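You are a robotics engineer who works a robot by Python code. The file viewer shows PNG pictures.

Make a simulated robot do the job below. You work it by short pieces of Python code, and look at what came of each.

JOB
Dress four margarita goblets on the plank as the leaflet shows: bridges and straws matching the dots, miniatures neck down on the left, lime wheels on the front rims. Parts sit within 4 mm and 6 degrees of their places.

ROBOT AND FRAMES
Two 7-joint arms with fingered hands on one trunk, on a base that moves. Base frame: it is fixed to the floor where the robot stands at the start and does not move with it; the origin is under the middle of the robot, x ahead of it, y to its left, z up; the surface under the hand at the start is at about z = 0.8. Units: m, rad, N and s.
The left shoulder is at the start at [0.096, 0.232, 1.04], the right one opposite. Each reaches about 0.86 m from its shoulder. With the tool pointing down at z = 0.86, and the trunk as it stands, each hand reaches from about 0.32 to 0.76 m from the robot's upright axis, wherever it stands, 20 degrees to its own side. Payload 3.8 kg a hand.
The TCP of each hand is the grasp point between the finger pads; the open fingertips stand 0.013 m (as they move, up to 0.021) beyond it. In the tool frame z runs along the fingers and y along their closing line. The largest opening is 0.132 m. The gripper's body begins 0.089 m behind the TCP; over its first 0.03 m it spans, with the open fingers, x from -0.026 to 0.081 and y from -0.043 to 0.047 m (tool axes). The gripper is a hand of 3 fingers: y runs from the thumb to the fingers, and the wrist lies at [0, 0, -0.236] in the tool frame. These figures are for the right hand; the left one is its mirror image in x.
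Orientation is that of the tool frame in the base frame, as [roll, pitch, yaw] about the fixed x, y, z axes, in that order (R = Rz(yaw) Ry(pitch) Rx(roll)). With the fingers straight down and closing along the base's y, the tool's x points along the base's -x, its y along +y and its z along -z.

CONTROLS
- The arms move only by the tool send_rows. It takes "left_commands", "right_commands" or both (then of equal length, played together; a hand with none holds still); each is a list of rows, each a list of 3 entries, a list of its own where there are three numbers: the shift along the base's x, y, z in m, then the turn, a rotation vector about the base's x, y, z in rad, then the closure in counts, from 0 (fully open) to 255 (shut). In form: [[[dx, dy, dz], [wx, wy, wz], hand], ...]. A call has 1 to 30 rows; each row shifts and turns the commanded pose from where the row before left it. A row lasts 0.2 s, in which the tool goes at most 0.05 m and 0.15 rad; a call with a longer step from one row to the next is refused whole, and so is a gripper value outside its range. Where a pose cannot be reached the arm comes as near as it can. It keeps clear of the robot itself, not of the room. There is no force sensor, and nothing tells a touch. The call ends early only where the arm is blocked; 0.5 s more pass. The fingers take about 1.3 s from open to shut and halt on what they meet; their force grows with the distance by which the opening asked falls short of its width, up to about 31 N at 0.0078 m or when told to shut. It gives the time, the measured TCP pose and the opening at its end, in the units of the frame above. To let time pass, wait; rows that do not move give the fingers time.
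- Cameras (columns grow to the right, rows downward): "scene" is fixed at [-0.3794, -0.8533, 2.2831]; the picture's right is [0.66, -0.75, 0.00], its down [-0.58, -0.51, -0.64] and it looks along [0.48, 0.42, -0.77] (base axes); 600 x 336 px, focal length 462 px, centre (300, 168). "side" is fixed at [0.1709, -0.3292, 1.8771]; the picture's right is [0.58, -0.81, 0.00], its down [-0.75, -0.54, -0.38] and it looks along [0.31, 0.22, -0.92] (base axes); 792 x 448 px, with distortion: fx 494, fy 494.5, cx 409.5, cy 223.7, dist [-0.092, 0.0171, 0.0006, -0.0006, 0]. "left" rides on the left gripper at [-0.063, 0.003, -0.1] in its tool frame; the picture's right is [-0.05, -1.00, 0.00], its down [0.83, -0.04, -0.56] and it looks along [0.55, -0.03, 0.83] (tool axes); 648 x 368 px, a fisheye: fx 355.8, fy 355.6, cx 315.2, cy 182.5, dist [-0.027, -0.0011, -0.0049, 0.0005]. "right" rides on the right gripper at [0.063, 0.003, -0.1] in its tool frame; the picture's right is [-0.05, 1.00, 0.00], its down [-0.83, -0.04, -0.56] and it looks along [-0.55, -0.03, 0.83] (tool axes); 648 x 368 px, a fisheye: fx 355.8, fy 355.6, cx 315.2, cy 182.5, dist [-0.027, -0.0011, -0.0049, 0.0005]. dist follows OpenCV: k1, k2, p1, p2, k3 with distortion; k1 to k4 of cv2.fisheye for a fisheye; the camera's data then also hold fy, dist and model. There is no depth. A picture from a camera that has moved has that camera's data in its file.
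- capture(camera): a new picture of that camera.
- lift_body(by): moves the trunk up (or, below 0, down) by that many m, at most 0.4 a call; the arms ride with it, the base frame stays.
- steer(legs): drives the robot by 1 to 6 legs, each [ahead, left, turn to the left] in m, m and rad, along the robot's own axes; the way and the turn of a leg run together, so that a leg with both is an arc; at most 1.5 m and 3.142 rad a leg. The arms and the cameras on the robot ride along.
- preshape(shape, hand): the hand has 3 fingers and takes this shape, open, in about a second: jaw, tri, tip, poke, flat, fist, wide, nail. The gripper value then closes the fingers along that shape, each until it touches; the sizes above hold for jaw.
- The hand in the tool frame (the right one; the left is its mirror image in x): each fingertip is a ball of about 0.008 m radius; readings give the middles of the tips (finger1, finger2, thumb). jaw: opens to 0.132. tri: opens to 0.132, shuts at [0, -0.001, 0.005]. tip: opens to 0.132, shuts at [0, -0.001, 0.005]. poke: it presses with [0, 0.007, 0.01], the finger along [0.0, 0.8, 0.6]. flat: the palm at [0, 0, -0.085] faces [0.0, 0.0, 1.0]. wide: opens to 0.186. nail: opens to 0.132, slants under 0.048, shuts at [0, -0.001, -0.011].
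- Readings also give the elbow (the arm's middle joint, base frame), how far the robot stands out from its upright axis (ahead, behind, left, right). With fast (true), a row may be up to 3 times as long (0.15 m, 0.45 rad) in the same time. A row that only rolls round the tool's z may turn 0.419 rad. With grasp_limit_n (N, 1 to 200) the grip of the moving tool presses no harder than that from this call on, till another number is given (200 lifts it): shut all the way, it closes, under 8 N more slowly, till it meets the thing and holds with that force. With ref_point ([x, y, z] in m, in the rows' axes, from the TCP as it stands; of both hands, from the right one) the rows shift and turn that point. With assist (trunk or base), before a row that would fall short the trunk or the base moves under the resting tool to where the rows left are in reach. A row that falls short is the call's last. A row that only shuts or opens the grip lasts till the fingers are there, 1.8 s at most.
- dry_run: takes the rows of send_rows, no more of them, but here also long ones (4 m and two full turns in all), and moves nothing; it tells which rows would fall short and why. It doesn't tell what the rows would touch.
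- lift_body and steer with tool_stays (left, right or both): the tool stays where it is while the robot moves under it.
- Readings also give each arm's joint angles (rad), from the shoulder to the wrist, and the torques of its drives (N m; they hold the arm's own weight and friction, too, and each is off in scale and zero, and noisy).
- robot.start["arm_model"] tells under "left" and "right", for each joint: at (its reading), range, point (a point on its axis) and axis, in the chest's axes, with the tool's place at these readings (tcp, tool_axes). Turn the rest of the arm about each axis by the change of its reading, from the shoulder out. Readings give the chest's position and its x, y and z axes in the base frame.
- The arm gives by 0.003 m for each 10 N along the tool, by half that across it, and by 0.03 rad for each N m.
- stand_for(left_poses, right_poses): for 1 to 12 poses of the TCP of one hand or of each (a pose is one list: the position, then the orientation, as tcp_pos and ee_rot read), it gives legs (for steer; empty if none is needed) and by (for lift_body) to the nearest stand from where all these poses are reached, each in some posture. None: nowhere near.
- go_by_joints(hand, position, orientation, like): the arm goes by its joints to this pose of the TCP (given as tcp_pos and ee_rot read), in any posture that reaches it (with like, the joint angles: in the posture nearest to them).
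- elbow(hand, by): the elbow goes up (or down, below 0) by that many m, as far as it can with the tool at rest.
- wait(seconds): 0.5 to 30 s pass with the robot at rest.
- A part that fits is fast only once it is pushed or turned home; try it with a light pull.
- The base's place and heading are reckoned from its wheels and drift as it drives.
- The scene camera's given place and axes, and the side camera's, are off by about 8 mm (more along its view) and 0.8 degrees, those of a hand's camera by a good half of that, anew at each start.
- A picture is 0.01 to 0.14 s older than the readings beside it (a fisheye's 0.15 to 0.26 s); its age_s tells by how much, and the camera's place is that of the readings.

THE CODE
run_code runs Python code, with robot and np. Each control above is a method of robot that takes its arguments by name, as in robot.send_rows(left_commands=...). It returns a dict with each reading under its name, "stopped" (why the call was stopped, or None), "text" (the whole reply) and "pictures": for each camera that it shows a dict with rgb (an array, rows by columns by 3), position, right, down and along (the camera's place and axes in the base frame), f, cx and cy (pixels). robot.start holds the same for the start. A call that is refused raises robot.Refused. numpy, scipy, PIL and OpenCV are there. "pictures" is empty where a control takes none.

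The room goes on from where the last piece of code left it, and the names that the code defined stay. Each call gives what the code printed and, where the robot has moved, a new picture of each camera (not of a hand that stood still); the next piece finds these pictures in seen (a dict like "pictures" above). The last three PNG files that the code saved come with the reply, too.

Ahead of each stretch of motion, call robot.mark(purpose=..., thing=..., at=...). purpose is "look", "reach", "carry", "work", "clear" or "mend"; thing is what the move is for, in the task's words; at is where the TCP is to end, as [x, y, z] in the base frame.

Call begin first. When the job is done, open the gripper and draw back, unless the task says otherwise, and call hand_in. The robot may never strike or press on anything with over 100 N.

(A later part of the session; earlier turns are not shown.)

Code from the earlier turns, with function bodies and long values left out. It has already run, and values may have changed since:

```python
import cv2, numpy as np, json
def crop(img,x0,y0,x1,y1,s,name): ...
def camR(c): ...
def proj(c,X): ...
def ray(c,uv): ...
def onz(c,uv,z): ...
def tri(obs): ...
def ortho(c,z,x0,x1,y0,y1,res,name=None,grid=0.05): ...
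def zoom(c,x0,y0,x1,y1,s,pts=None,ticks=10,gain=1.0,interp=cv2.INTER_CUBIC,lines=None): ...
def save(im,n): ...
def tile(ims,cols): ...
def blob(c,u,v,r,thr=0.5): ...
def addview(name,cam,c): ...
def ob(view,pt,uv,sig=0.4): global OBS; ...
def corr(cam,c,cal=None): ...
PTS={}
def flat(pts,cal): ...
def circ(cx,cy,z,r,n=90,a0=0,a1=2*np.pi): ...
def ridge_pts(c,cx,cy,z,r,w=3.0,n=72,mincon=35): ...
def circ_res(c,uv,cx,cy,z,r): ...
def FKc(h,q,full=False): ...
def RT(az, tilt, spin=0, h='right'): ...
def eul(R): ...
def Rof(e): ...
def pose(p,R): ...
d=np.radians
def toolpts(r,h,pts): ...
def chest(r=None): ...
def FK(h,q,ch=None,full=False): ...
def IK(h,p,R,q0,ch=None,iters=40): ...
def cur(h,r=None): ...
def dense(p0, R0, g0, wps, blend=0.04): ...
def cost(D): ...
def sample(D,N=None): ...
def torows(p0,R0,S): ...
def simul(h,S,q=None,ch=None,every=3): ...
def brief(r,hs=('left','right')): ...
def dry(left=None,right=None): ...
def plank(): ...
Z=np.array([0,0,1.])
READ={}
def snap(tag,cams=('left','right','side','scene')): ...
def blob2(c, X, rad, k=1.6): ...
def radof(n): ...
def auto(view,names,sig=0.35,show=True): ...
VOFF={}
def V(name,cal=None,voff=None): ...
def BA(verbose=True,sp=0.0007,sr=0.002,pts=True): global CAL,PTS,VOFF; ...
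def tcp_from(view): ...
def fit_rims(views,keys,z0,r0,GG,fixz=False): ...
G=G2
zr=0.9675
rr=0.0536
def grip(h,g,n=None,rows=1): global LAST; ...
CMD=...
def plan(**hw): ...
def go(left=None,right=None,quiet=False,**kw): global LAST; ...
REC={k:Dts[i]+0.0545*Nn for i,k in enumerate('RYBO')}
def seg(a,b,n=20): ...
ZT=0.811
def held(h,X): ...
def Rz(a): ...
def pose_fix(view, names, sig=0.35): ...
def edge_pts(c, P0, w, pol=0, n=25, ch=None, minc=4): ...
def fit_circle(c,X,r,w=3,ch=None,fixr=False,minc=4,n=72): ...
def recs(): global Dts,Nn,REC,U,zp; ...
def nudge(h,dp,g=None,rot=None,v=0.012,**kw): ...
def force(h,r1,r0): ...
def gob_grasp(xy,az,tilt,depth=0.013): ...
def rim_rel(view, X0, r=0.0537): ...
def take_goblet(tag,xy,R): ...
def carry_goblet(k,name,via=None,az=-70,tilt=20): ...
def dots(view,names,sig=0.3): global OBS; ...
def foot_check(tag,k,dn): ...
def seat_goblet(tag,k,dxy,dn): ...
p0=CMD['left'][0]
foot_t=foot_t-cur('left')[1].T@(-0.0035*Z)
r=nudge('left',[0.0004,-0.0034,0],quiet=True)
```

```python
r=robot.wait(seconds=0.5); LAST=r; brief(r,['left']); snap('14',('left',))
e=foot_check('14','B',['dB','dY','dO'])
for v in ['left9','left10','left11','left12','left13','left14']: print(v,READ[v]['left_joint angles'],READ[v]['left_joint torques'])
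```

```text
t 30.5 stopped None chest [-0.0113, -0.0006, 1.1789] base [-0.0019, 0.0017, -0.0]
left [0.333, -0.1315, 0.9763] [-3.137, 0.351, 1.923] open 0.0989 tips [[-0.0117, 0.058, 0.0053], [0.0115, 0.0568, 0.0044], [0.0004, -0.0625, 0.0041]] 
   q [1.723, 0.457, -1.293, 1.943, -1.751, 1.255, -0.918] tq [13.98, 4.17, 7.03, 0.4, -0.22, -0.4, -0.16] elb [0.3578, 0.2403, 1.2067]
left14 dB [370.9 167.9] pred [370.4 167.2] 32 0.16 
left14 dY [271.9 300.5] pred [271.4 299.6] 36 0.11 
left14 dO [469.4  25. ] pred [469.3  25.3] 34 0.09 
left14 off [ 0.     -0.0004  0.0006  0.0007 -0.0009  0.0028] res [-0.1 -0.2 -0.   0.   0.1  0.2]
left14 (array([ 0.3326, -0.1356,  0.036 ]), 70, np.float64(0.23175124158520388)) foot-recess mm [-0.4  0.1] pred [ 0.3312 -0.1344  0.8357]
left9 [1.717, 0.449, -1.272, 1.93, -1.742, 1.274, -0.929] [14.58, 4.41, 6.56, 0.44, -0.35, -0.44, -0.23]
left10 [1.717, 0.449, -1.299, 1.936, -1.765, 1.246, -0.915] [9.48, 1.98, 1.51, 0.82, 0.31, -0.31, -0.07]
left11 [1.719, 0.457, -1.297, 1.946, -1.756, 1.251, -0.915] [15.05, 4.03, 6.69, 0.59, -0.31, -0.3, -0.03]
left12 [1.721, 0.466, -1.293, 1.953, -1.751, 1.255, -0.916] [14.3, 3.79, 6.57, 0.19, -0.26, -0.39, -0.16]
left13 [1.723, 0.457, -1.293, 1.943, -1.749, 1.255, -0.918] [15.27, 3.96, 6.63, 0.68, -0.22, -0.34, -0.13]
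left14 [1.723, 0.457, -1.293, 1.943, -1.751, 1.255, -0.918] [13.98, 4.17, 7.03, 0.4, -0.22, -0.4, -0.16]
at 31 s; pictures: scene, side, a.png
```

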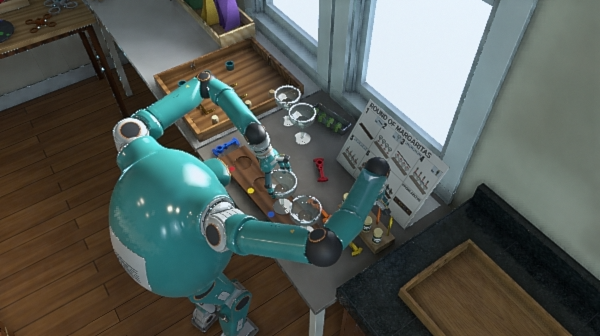

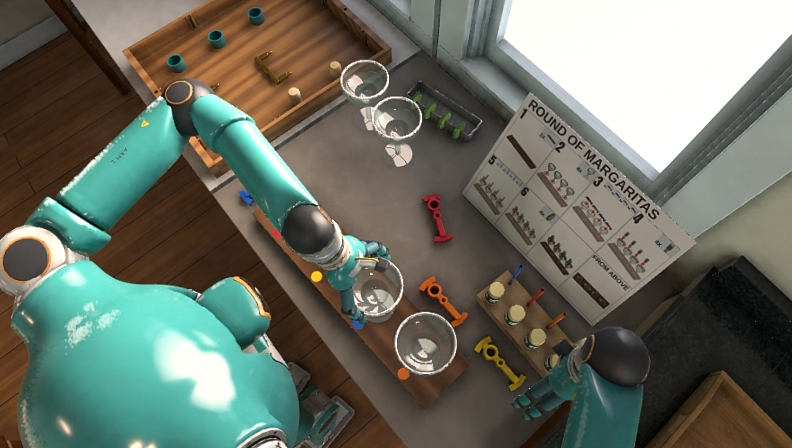

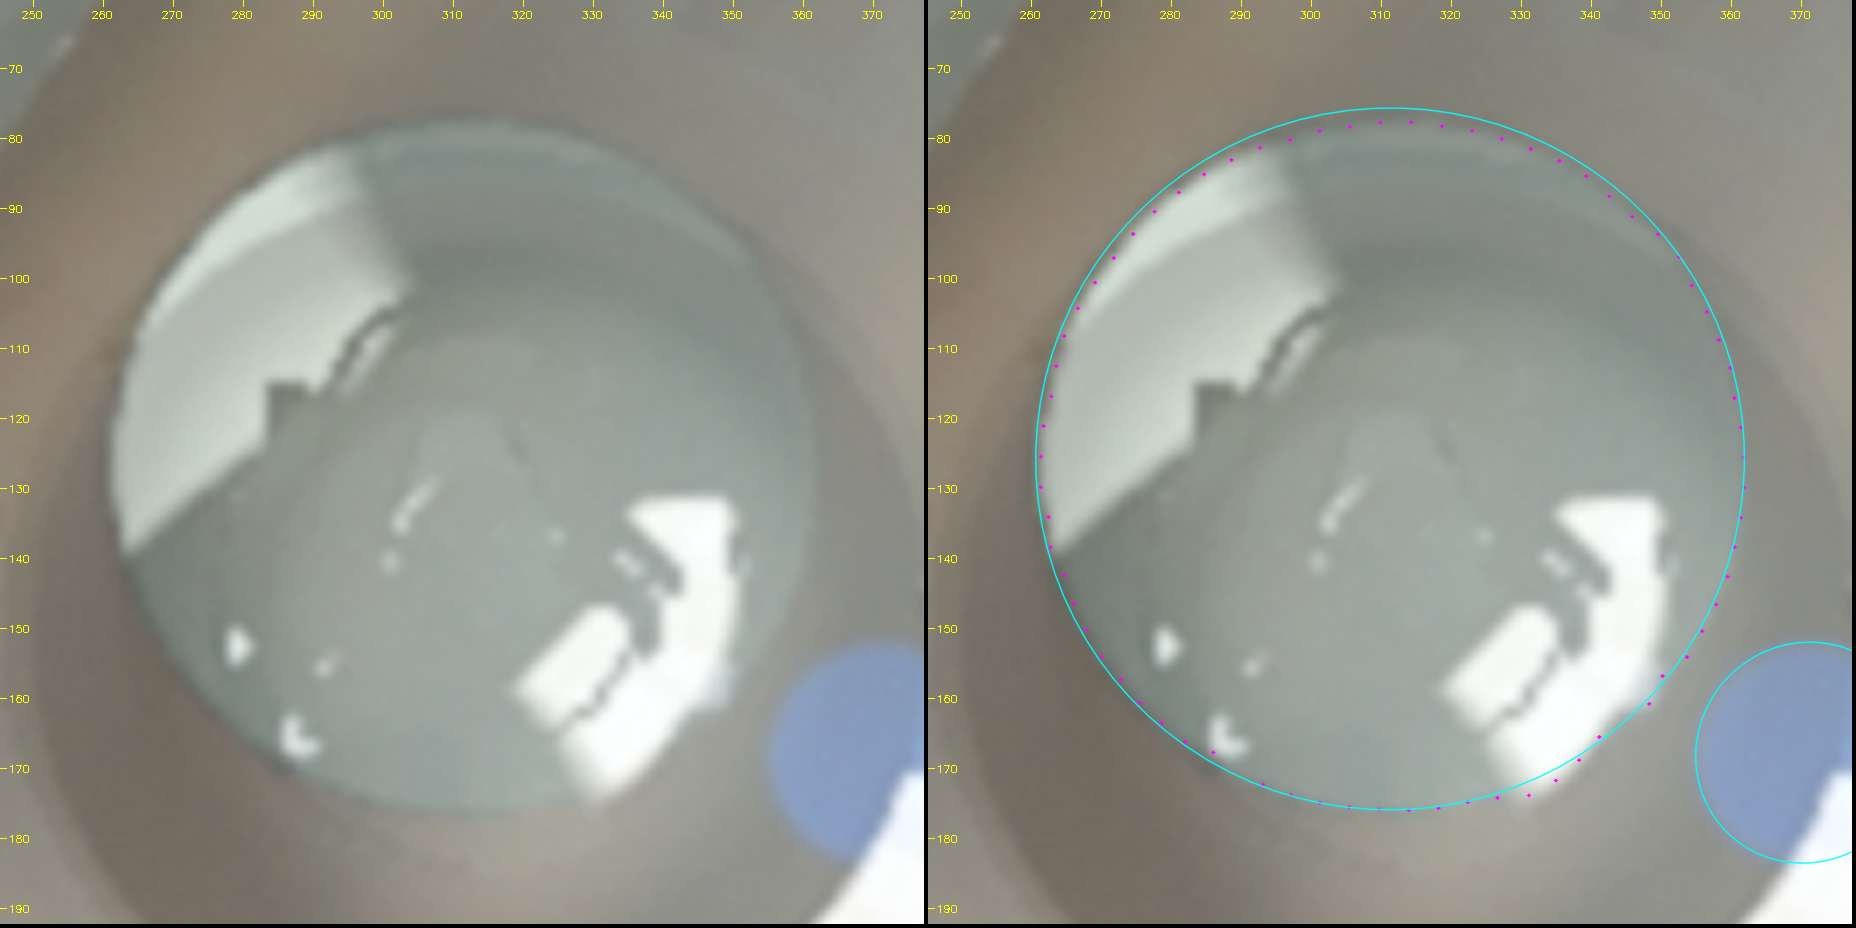

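```python
def snap(tag,cams=('left','right','side','scene'),wait=True):
    global LAST
    if wait: LAST=robot.wait(seconds=0.5)
    for k in cams:
        r=robot.capture(camera=k); addview(k+tag,k,r['pictures'][k]); READ[k+tag]=LAST; VOFF.pop(k+tag,None)
STALE={'left1','right1','left3','left8','left9','left10','left11','left12','left13'}
robot.mark(purpose='carry',thing='second goblet',at=[float(x) for x in CMD['left'][0]-0.011*Z])
rfree=LAST
r=nudge('left',[0.0003,0,-0.0112],v=0.005,quiet=True); snap('15')
print('F',force('left',LAST,rfree),(cur('left')[0]+cur('left')[1]@foot_t))
e=foot_check('15','B',['dB','dY','dO'])
```

```text
left rows 4 err mm [-1.9 -0.5  1. ] deg [-0.19  0.19  0.09]
F [-0.2 -0.2  2.8] [ 0.3308 -0.1343  0.8252]
left15 dB [374.  171.4] pred [371.5 171. ] 31 0.13 
left15 dY [271.4 307.8] pred [268.7 306.7] 26 0.12 
left15 dO [475.9  23.3] pred [474.3  24. ] 36 0.07 
left15 off [-0.0009 -0.0002  0.0008  0.0008 -0.0032  0.0047] res [-0.1 -0.1 -0.1 -0.   0.1  0.2]
left15 (array([ 0.333 , -0.1353,  0.0358]), 69, np.float64(0.22883028689497262)) foot-recess mm [0.1 0.3] pred [ 0.3308 -0.1343  0.8252]
at 32 s; pictures: scene, left, side, a.png
```

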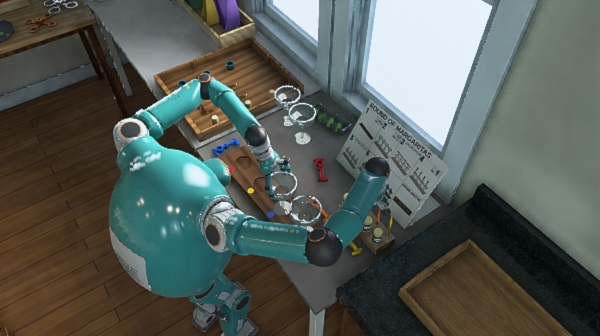

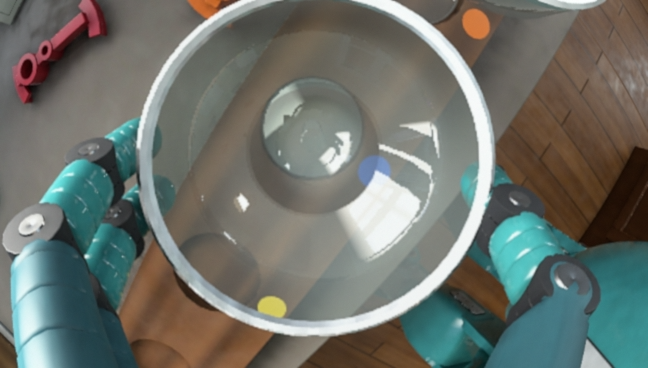

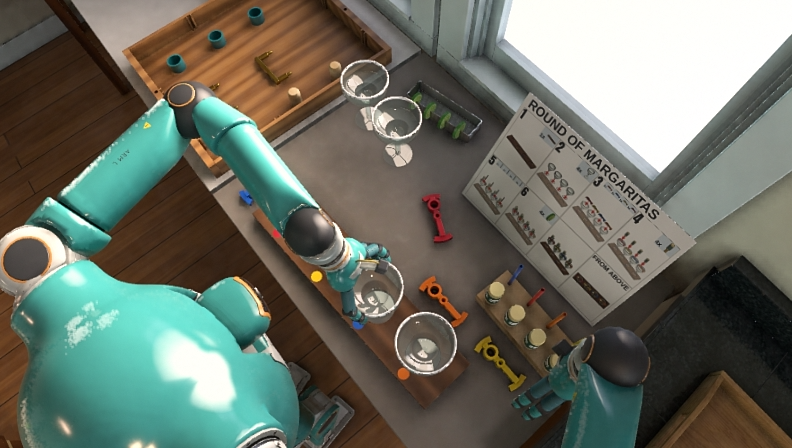

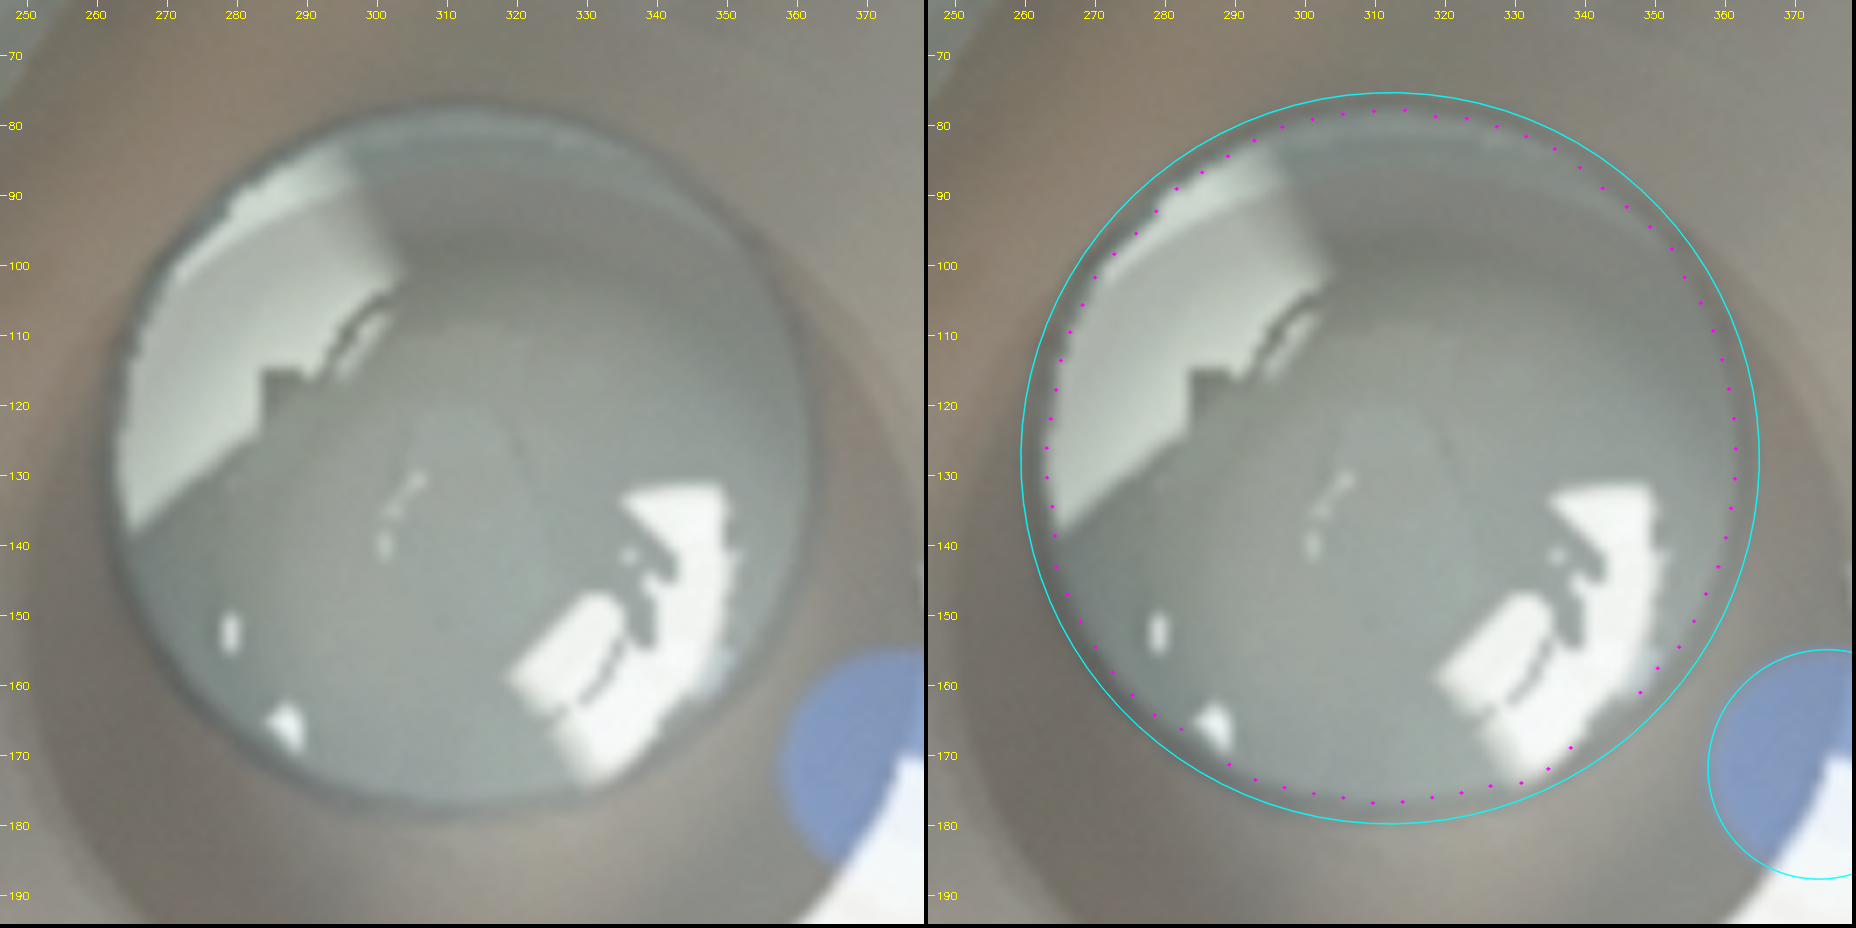

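```python
robot.mark(purpose='clear',thing='second goblet',at=[float(x) for x in CMD['left'][0]+0.06*Z])
grip('left',0)
pB,RB=gob_grasp(G['B'],-62,25)
p0=CMD['left'][0]
wl=[dict(p=p0+0.07*Z,v=0.03,b=0.025),dict(p=pB+0.075*Z,R=RB,b=0.02),dict(p=pB+0.045*Z,v=0.03)]
dry(left=wl+[dict(p=pB)])
robot.mark(purpose='reach',thing='third goblet',at=[float(x) for x in pB])
go(left=wl); snap('16')
off=rim_rel('left16',[*G['B'],zr])
fit_rims([('side16','O'),('scene16','O'),('side16','B'),('scene16','B')],['O','B'],0.982,rr,{k:REC[k] for k in 'OB'}); print(REC)
```

```text
t 33.4 stopped None chest [-0.0115, -0.0005, 1.1789] base [-0.0019, 0.0017, -0.0]
left [0.3325, -0.1319, 0.9645] [-3.134, 0.352, 1.924] open 0.1304 tips [[-0.0121, 0.0737, 0.0051], [0.0122, 0.0736, 0.0047], [-0.0001, -0.0752, 0.0039]] 
   q [1.703, 0.45, -1.312, 1.941, -1.777, 1.241, -0.916] tq [13.51, 3.31, 5.79, 0.64, -0.11, -0.15, -0.14] elb [0.3544, 0.2403, 1.1979]
14 rows; every row is in reach
left fingertips at the last pose, as now bent (base frame): [[0.743, 0.081, 0.96], [0.733, 0.101, 0.949], [0.606, 0.022, 0.956]]
left rows 13 err mm [-3.3 -0.  -0. ] deg [-0.02  0.08  0.16]
t 36.5 stopped None chest [-0.0115, -0.0004, 1.1789] base [-0.0019, 0.0017, -0.0]
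left [0.6697, 0.0587, 1.004] [-3.14, 0.436, 2.063] open 0.1305 tips [[-0.0121, 0.0737, 0.0051], [0.0122, 0.0736, 0.0047], [-0.0001, -0.0752, 0.0039]] 
   q [1.648, 0.539, -1.117, 0.749, -1.452, 1.292, -2.136] tq [18.05, 5.75, 3.26, 1.91, 0.22, -0.3, -0.05] elb [0.3537, 0.2717, 1.1926]
left16 rim [0.6694 0.0577 0.9657] n 70 med 0.22 in tool [ 0.0167 -0.0008  0.0339]
{'O': array([ 0.3066, -0.273 ]), 'B': array([ 0.3342, -0.1357])} z 0.9811 r 0.0536 [72, 60, 67, 71] med 0.12
{'R': array([0.3897, 0.1398, 0.8312]), 'Y': array([0.3614, 0.0021, 0.8311]), 'B': array([ 0.333 , -0.1356,  0.8311]), 'O': array([ 0.3044, -0.2732,  0.8309])}
at 37 s; pictures: scene, left, side
```

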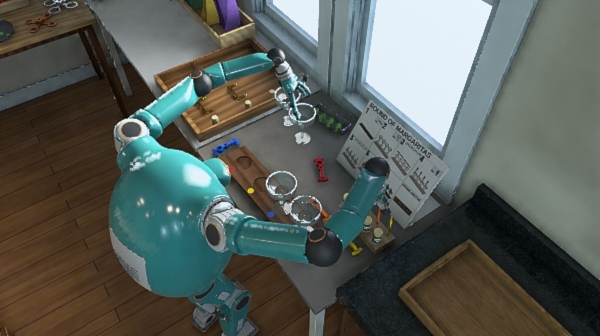

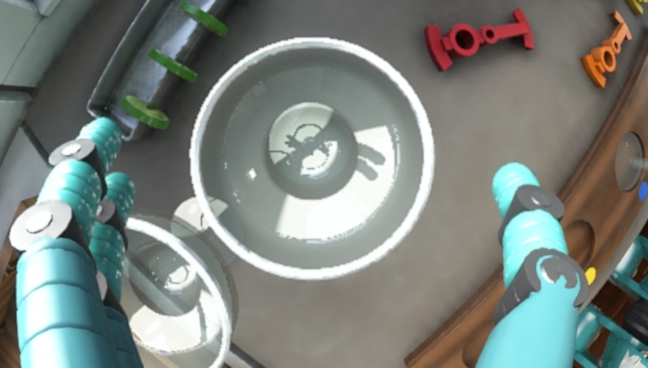

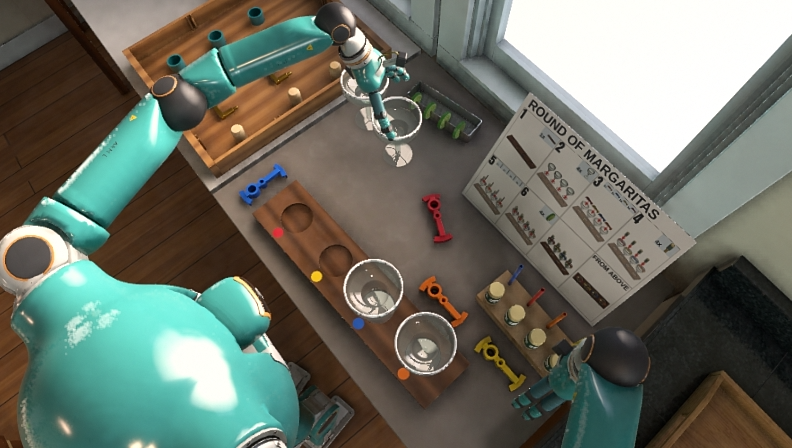

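```python
def take_goblet(tag,xy,R):
    off=rim_rel('left'+tag,[*xy,zr]); off[2]=zr-tcp_from('left'+tag)[0][2]
    dp=off-0.0135*Z-R@np.array([0,-0.002,0.005]); print('dp',dp)
    p0=CMD['left'][0]
    go(left=[dict(p=p0+dp*[1,1,0.4],v=0.025,b=0.008),dict(p=p0+dp,v=0.02)],quiet=True)
    grip('left',255,14); snap(tag+'g',('left','side'),wait=False)
    off=rim_rel('left'+tag+'g',[*xy,zr]); p,Rm=tcp_from('left'+tag+'g'); off[2]=zr-p[2]
    return Rm.T@(off-(zr-ZT)*Z)
foot_t=take_goblet('16',G['B'],RB); print(foot_t)
```

```text
left16 rim [0.6694 0.0577 0.9657] n 70 med 0.22 in tool [ 0.0167 -0.0008  0.0339]
dp [-0.0004  0.0031 -0.0449]
left rows 3 err mm [-3.6  0.3  0.7] deg [-0.12  0.15  0.11]
t 39.4 stopped None chest [-0.0114, -0.0005, 1.1789] base [-0.0019, 0.0017, -0.0]
left [0.669, 0.0622, 0.9597] [-3.138, 0.437, 2.063] open 0.1037 tips [[-0.0126, 0.0589, 0.0053], [0.0115, 0.0572, 0.0058], [-0.0001, -0.0672, 0.0039]] 
   q [1.58, 0.527, -1.131, 0.759, -1.471, 1.225, -2.152] tq [18.62, 3.97, 3.48, 1.9, 0.38, -0.18, -0.09] elb [0.352, 0.277, 1.1706]
left16g rim [0.6685 0.0588 0.9656] n 62 med 0.37 in tool [-0.0043 -0.0027 -0.0058]
[ 0.0613 -0.0026  0.1342]
at 39 s; pictures: scene, left, side
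```

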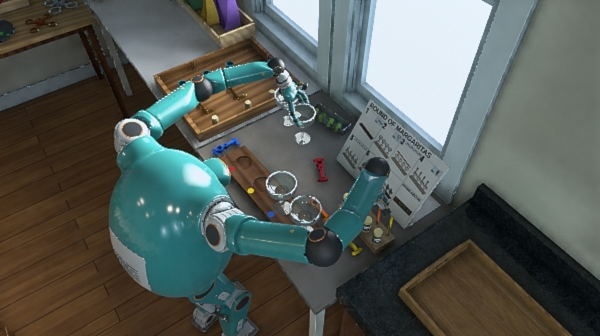

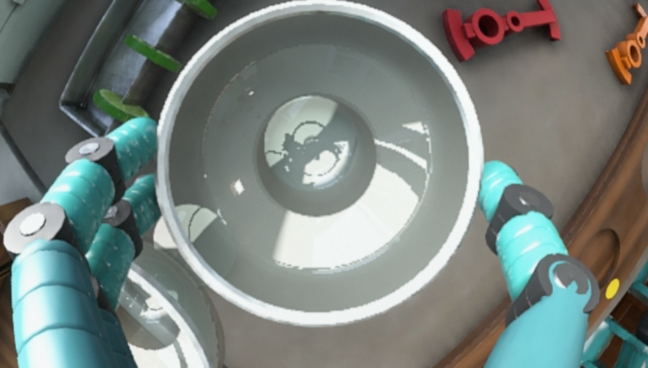

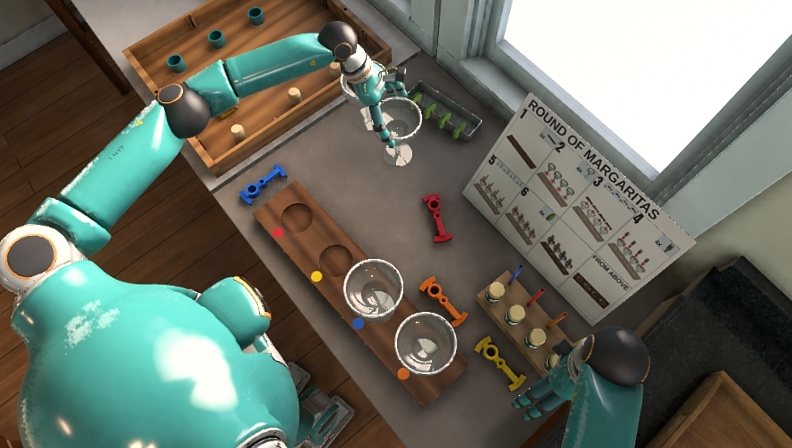

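```python
def carry_goblet(k,name,via=None,az=-70,tilt=20):
    RP=RT(d(az),d(tilt),0,'left'); pP=REC[k]+0.004*Z-RP@foot_t+np.array([0.001,0.0005,0]); p0=CMD['left'][0]; zc=p0[2]+0.055
    wl=[dict(p=[p0[0],p0[1],zc],v=0.03,b=0.025)]+([dict(p=[via[0],via[1],zc],v=0.04,b=0.05)] if via is not None else [])+[dict(p=[pP[0],pP[1],zc],R=RP,v=0.04,b=0.02),dict(p=pP,v=0.015)]
    robot.mark(purpose='carry',thing=name,at=[float(x) for x in pP-0.011*Z])
    go(left=wl)
carry_goblet('Y','third goblet',tilt=25); snap('17')
e=foot_check('17','Y',['dY','dR','dB'])
```

```text
left rows 12 err mm [-2.3  0.3  0.8] deg [-0.14  0.26 -0.07]
t 42.3 stopped None chest [-0.0117, -0.0005, 1.1782] base [-0.0019, 0.0017, -0.0]
left [0.3621, 0.0049, 0.9835] [-3.136, 0.437, 1.921] open 0.1001 tips [[-0.0122, 0.0563, 0.0065], [0.012, 0.0559, 0.0046], [0.0006, -0.0629, 0.0043]] 
   q [1.508, 0.922, -1.173, 2.222, -1.728, 1.19, -1.147] tq [11.84, 3.88, 4.67, 0.8, 0.07, -0.35, -0.16] elb [0.3122, 0.3981, 1.1863]
left17 dY [369.4 186. ] pred [368.8 185.7] 33 0.16 
left17 dR [273.  317.7] pred [272.1 317.3] 17 0.12 REJ
left17 dB [462.1  46. ] pred [462.1  46.2] 36 0.08 
left17 off [-0.0001 -0.0001  0.0002  0.0006 -0.0006  0.0026] res [-0.1 -0.1  0.1  0.1]
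left17 (array([ 0.3626, -0.0002,  0.0357]), 70, np.float64(0.1613390562322577)) foot-recess mm [ 1.3 -2.3] pred [0.3596 0.0027 0.836 ]
at 43 s; pictures: scene, left, side, a.png
```

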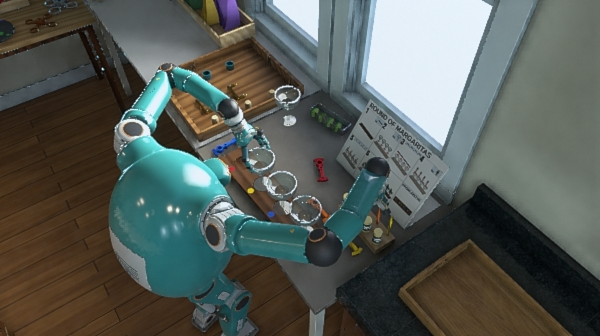

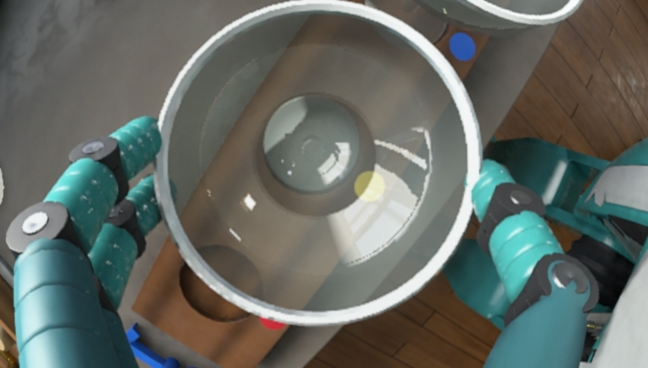

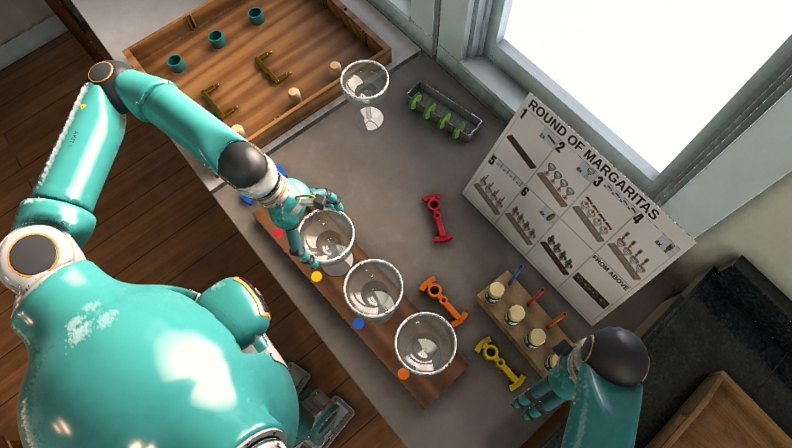

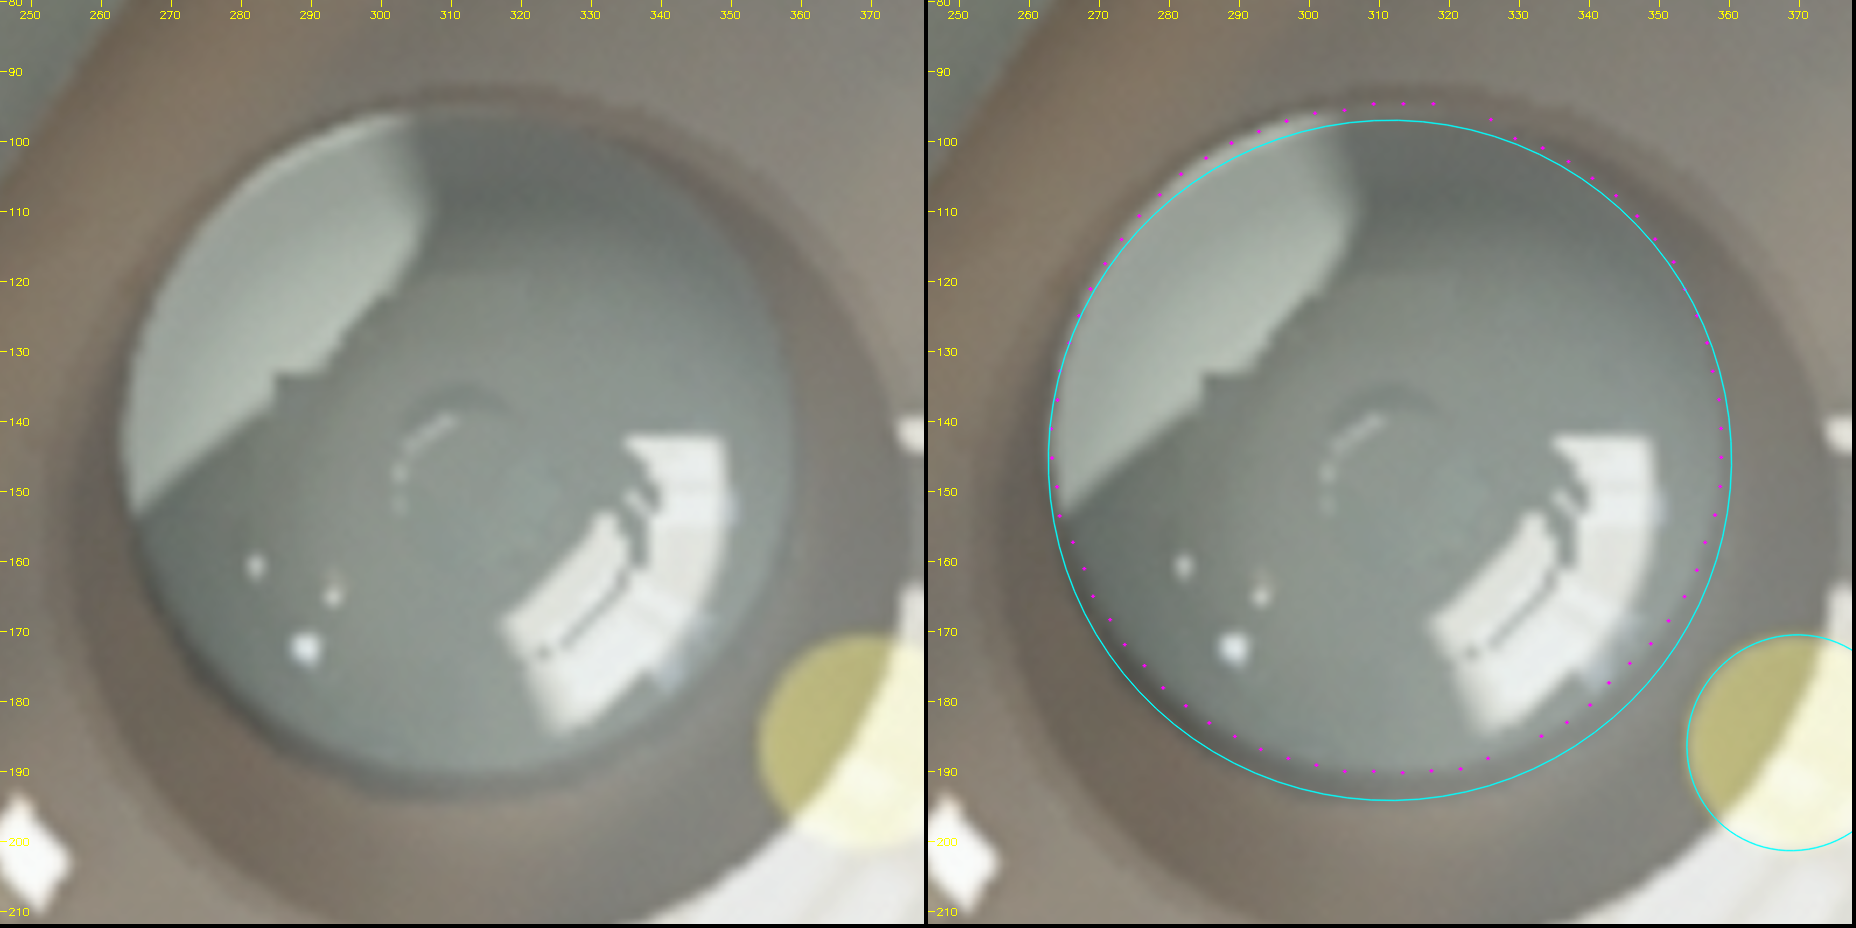

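```python
def seat(tag,k,e,dn):
    zf=lambda:(cur('left')[0]+cur('left')[1]@foot_t)[2]
    if np.linalg.norm(e)>0.0007:
        nudge('left',[-e[0],-e[1],min(0,0.8335-zf())],quiet=True); snap(tag+'a',('left',)); e=foot_check(tag+'a',k,dn)
        if np.linalg.norm(e)>0.0013: return e
    rfree=LAST; p0=CMD['left'][0]; dz=zf()-0.8243
    go(left=[dict(p=p0+[-0.8*e[0],-0.8*e[1],-0.0015],v=0.004,b=0.0005),dict(p=p0+[-0.8*e[0],-0.8*e[1],-dz],v=0.005)],quiet=True); snap(tag+'b')
    print('F',force('left',LAST,rfree),zf()); return foot_check(tag+'b',k,dn)
e=seat('17','Y',e,['dY','dR','dB'])
```

```text
left rows 1 err mm [-2.6 -0.4  2.9] deg [-0.24  0.22 -0.07]
left17a dY [369.8 183.4] pred [369.1 181.3] 36 0.15 
left17a dR [272.9 316.2] pred [271.8 313.9] 14 0.10 REJ
left17a dB [462.5  43.4] pred [462.2  42.5] 36 0.05 
left17a off [-0.0001 -0.0009  0.0006  0.0022 -0.001   0.0029] res [-0.1 -0.2  0.1  0.2]
left17a (array([0.3581, 0.0047, 0.0364]), 24, np.float64(0.5924463064688977)) foot-recess mm [-3.3  2.6] pred [0.3579 0.0038 0.8356]
at 44 s; pictures: scene, side, a.png
```

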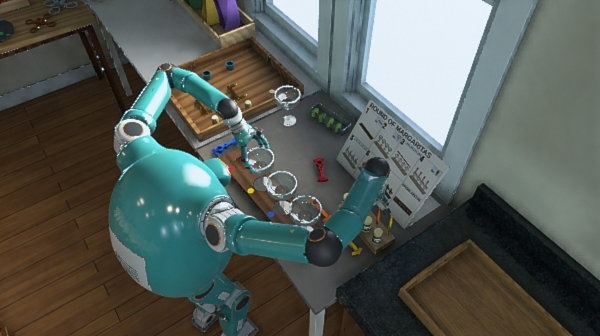

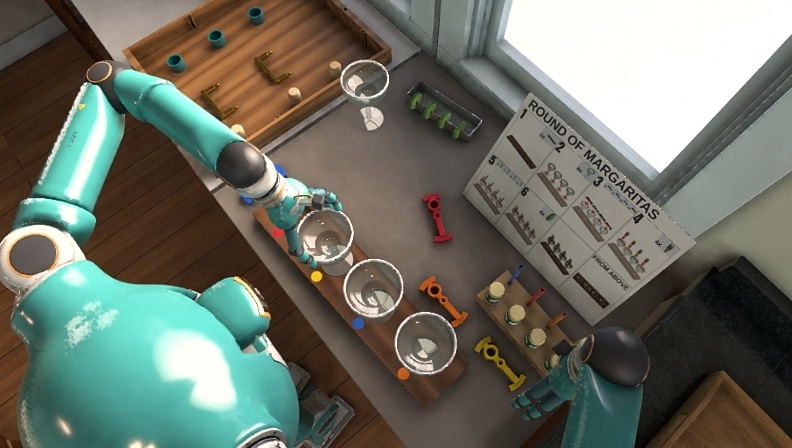

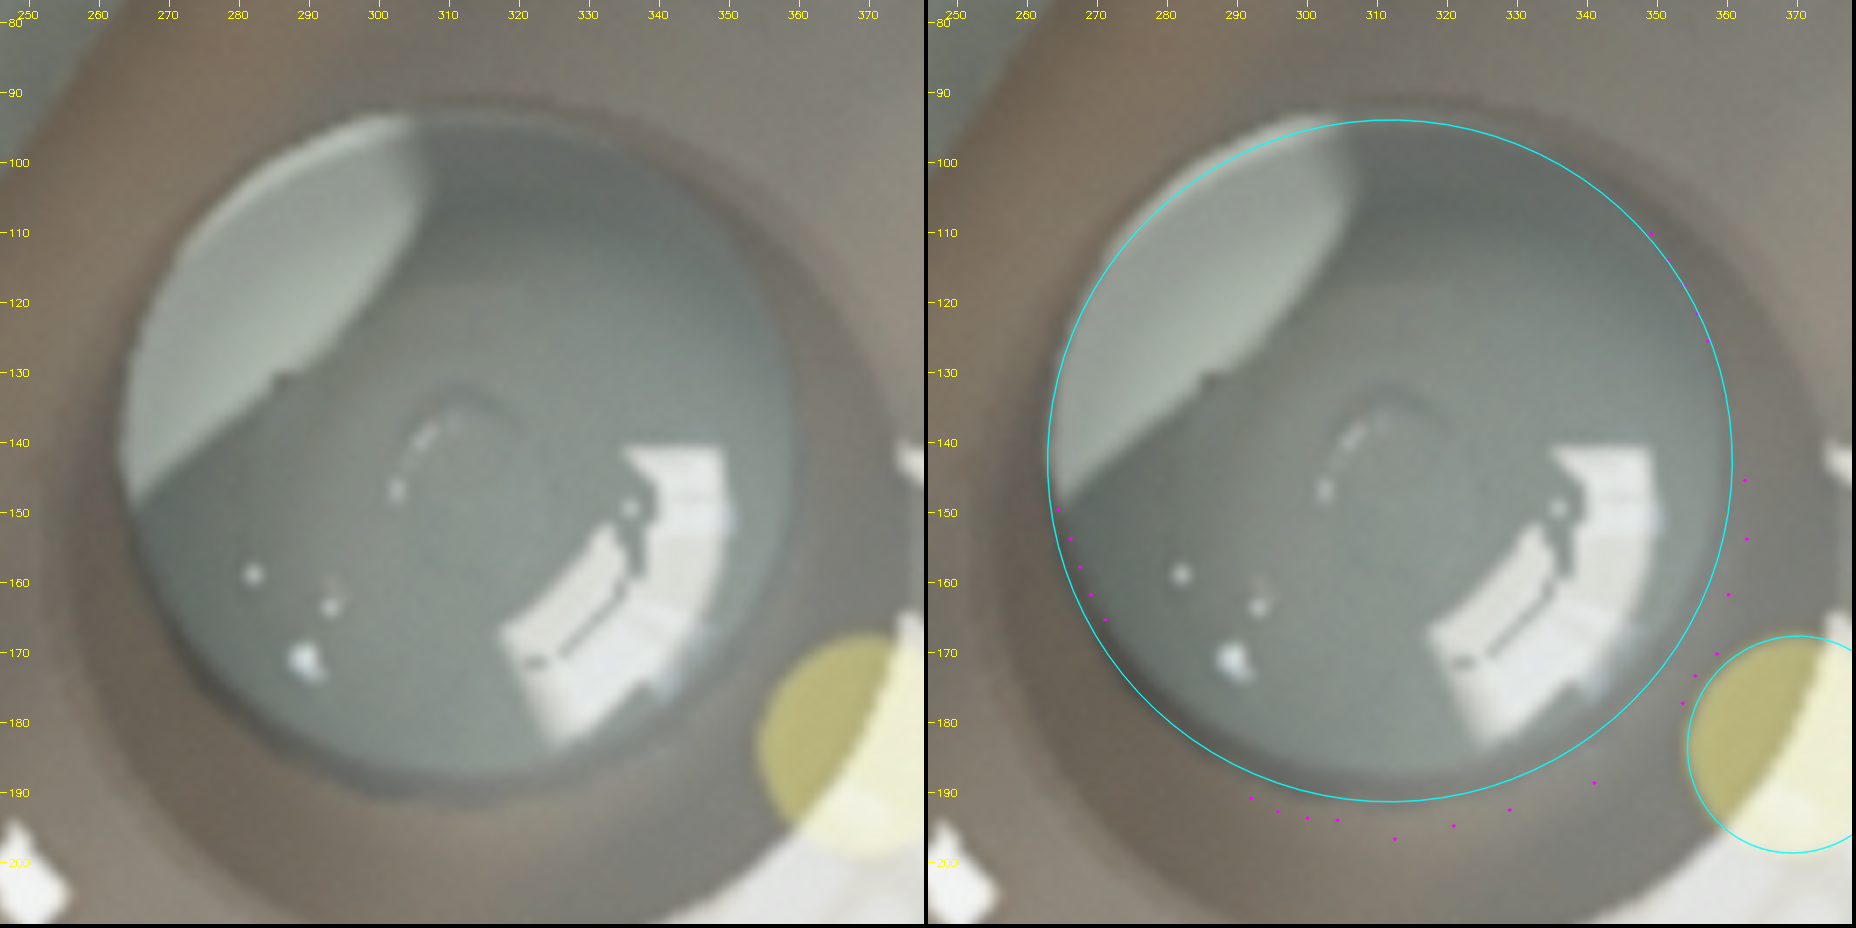

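```python
def foot_check(tag,k,dn):
    ims=[]; v='left'+tag; VOFF.pop(v,None)
    dots(v,dn); pose_fix(v,None); p,R=cur('left'); ft=p+R@foot_t; c=V(v); best=None
    for dx in (-0.003,0,0.003):
        for dy in (-0.003,0,0.003):
            try: f=fit_circle(c,[REC[k][0]+dx,REC[k][1]+dy,ft[2]+0.001],0.036,w=4,ch=[0.5,-0.3,-1.2],minc=2)
            except Exception: continue
            sc=(np.abs(circ_res(c,f[3],f[0][0],f[0][1],ft[2]+0.001,f[0][2]))<0.5).sum()
            if best is None or sc>best[0]: best=(sc,f)
    f=best[1]; zo=c['position'][2]-(c['position'][2]-ft[2]-0.001)*0.036/f[0][2]
    print(v,f[:3],best[0],'foot-recess mm',np.round(1000*(f[0][:2]-REC[k][:2]),1),'pred',ft,'outline z %.4f'%zo)
    u0,v0=proj(c,REC[k]); hw=66
    ims.append(zoom(c,u0-hw,v0-hw,u0+hw,v0+hw,5,gain=1.3)); ims.append(zoom(c,u0-hw,v0-hw,u0+hw,v0+hw,5,gain=1.3,pts=f[3],lines=[proj(c,circ(*REC[k],0.0373)),proj(c,circ(*PTS['d'+k],0.0122))]))
    save(tile(ims,2),'a.png'); return f[0][:2]-REC[k][:2]
print('F',force('left',LAST,READ['left17'])); foot_check('17a','Y',['dY','dB'])
foot_t=foot_t+cur('left')[1].T@(-0.004*Z)
nudge('left',[0,0,0.0035],quiet=True); snap('18',('left',)); print('F',force('left',LAST,READ['left17'])); e=foot_check('18','Y',['dY','dB'])
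```

```text
F [-0.6  0.6  2.2]
left17a dY [369.8 183.4] pred [369.1 181.3] 36 0.15 
left17a dB [462.5  43.4] pred [462.2  42.5] 36 0.05 
left17a off [-0.0001 -0.0009  0.0006  0.0022 -0.001   0.0029] res [-0.1 -0.2  0.1  0.2]
left17a (array([ 0.3627, -0.    ,  0.0357]), 70, np.float64(0.15138801505218816)) 62 foot-recess mm [ 1.3 -2.1] pred [0.3579 0.0038 0.8356] outline z 0.8345
left rows 1 err mm [-2.1 -0.5 -0.2] deg [-0.24  0.39 -0.14]
F [-0.2  0.  -1.2]
left18 dY [370.1 182.9] pred [368.4 182.3] 36 0.11 
left18 dB [462.6  43.2] pred [461.6  43.3] 36 0.09 
left18 off [-0.0006 -0.0003  0.0004  0.0009 -0.0019  0.0028] res [-0.1 -0.1  0.1  0.1]
left18 (array([ 0.3627, -0.    ,  0.0361]), 67, np.float64(0.15613023957276279)) 60 foot-recess mm [ 1.3 -2.2] pred [0.3585 0.0043 0.8324] outline z 0.8343
at 45 s; pictures: scene, side, a.png
```

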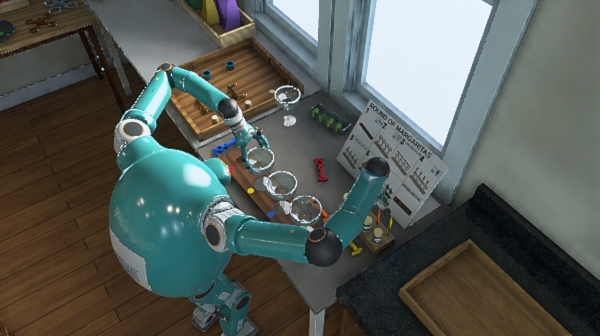

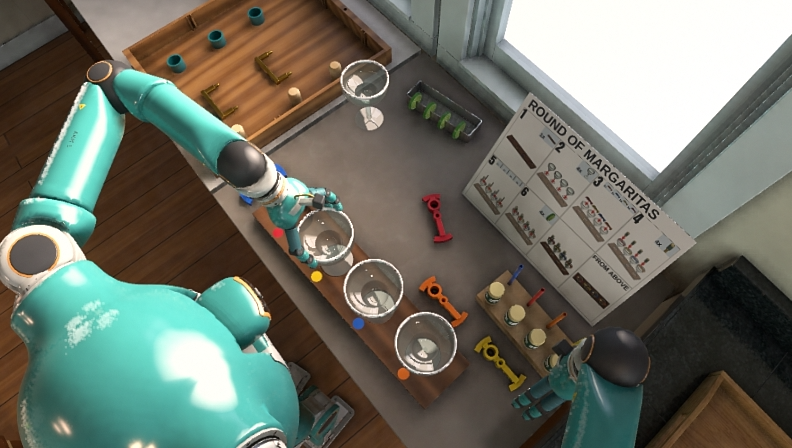

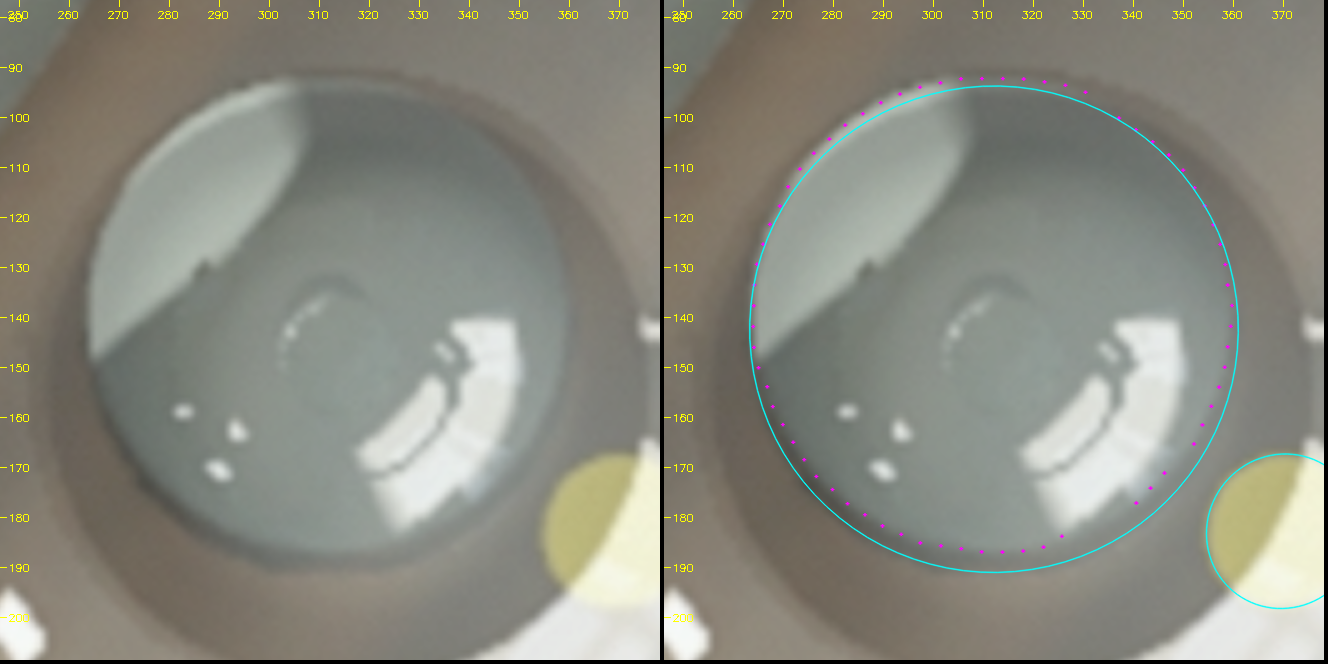

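```python
nudge('left',[0,0,0.0025],quiet=True); snap('19',('left',)); print('F',force('left',LAST,READ['left17'])); e=foot_check('19','Y',['dY','dB'])
```

```text
left rows 1 err mm [-1.  -0.6  0.4] deg [-0.13  0.43 -0.14]
F [ 0.3 -0.5 -4.1]
left19 dY [369.8 182.4] pred [369.1 180.7] 35 0.17 
left19 dB [461.6  43.7] pred [461.5  42.6] 36 0.09 
left19 off [-0.0002 -0.0007  0.      0.0022 -0.0006  0.002 ] res [-0.1 -0.1  0.1  0.1]
left19 (array([0.3621, 0.0021, 0.036 ]), 69, np.float64(0.15670580684344843)) 62 foot-recess mm [ 0.8 -0. ] pred [0.3592 0.0042 0.8346] outline z 0.8356
at 46 s; pictures: scene, side, a.png
```

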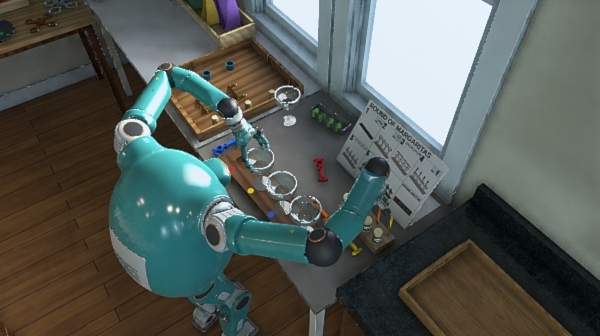

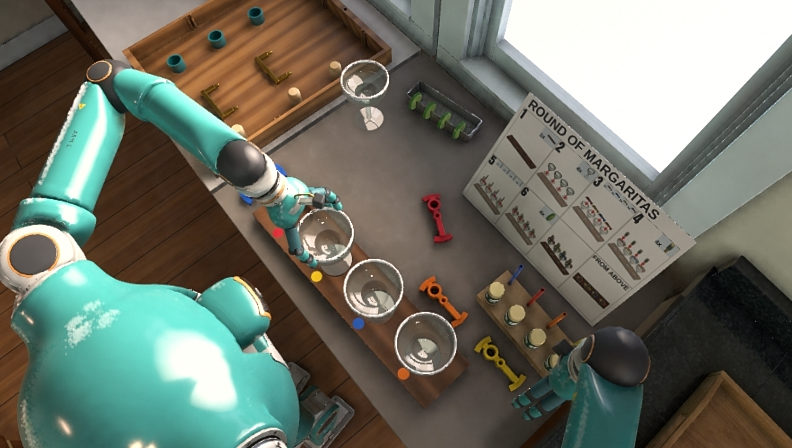

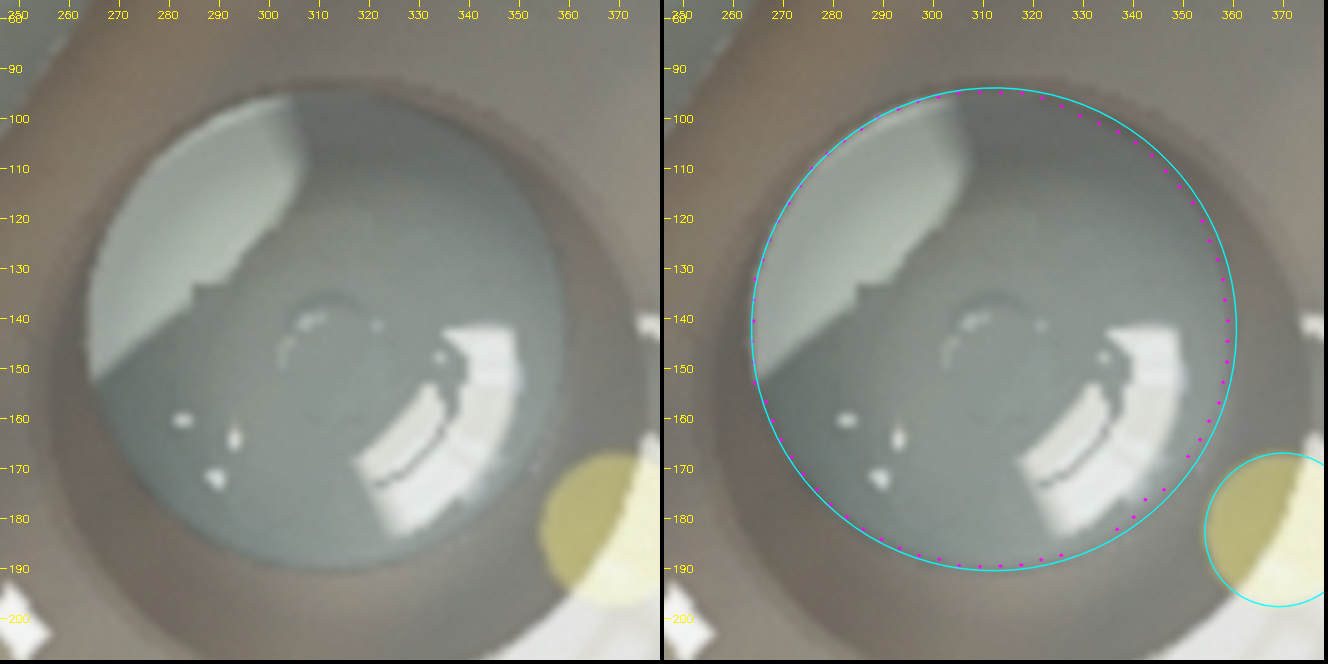

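```python
rfree=LAST; p0=CMD['left'][0]
go(left=[dict(p=p0+[-0.0005,0.0002,-0.0015],v=0.004,b=0.0005),dict(p=p0+[-0.0005,0.0002,-0.0108],v=0.005)],quiet=True); snap('20')
print('F',force('left',LAST,rfree)); e=foot_check('20','Y',['dY','dB'])
```

```text
left rows 4 err mm [-2.1 -1.2 -0.1] deg [-0.17  0.36 -0.12]
F [ 0.2 -1.3 -1.6]
left20 dY [371.3 184.5] pred [369.5 184. ] 33 0.09 
left20 dB [466.  41.] pred [464.6  41.6] 36 0.06 
left20 off [-0.0005 -0.0002  0.001   0.0003 -0.0023  0.0026] res [-0.1 -0.2  0.   0.2]
left20 (array([0.3609, 0.0026, 0.036 ]), 71, np.float64(0.18021871751575794)) 65 foot-recess mm [-0.4  0.5] pred [0.3576 0.0035 0.8239] outline z 0.8249
at 48 s; pictures: scene, left, side, a.png
```

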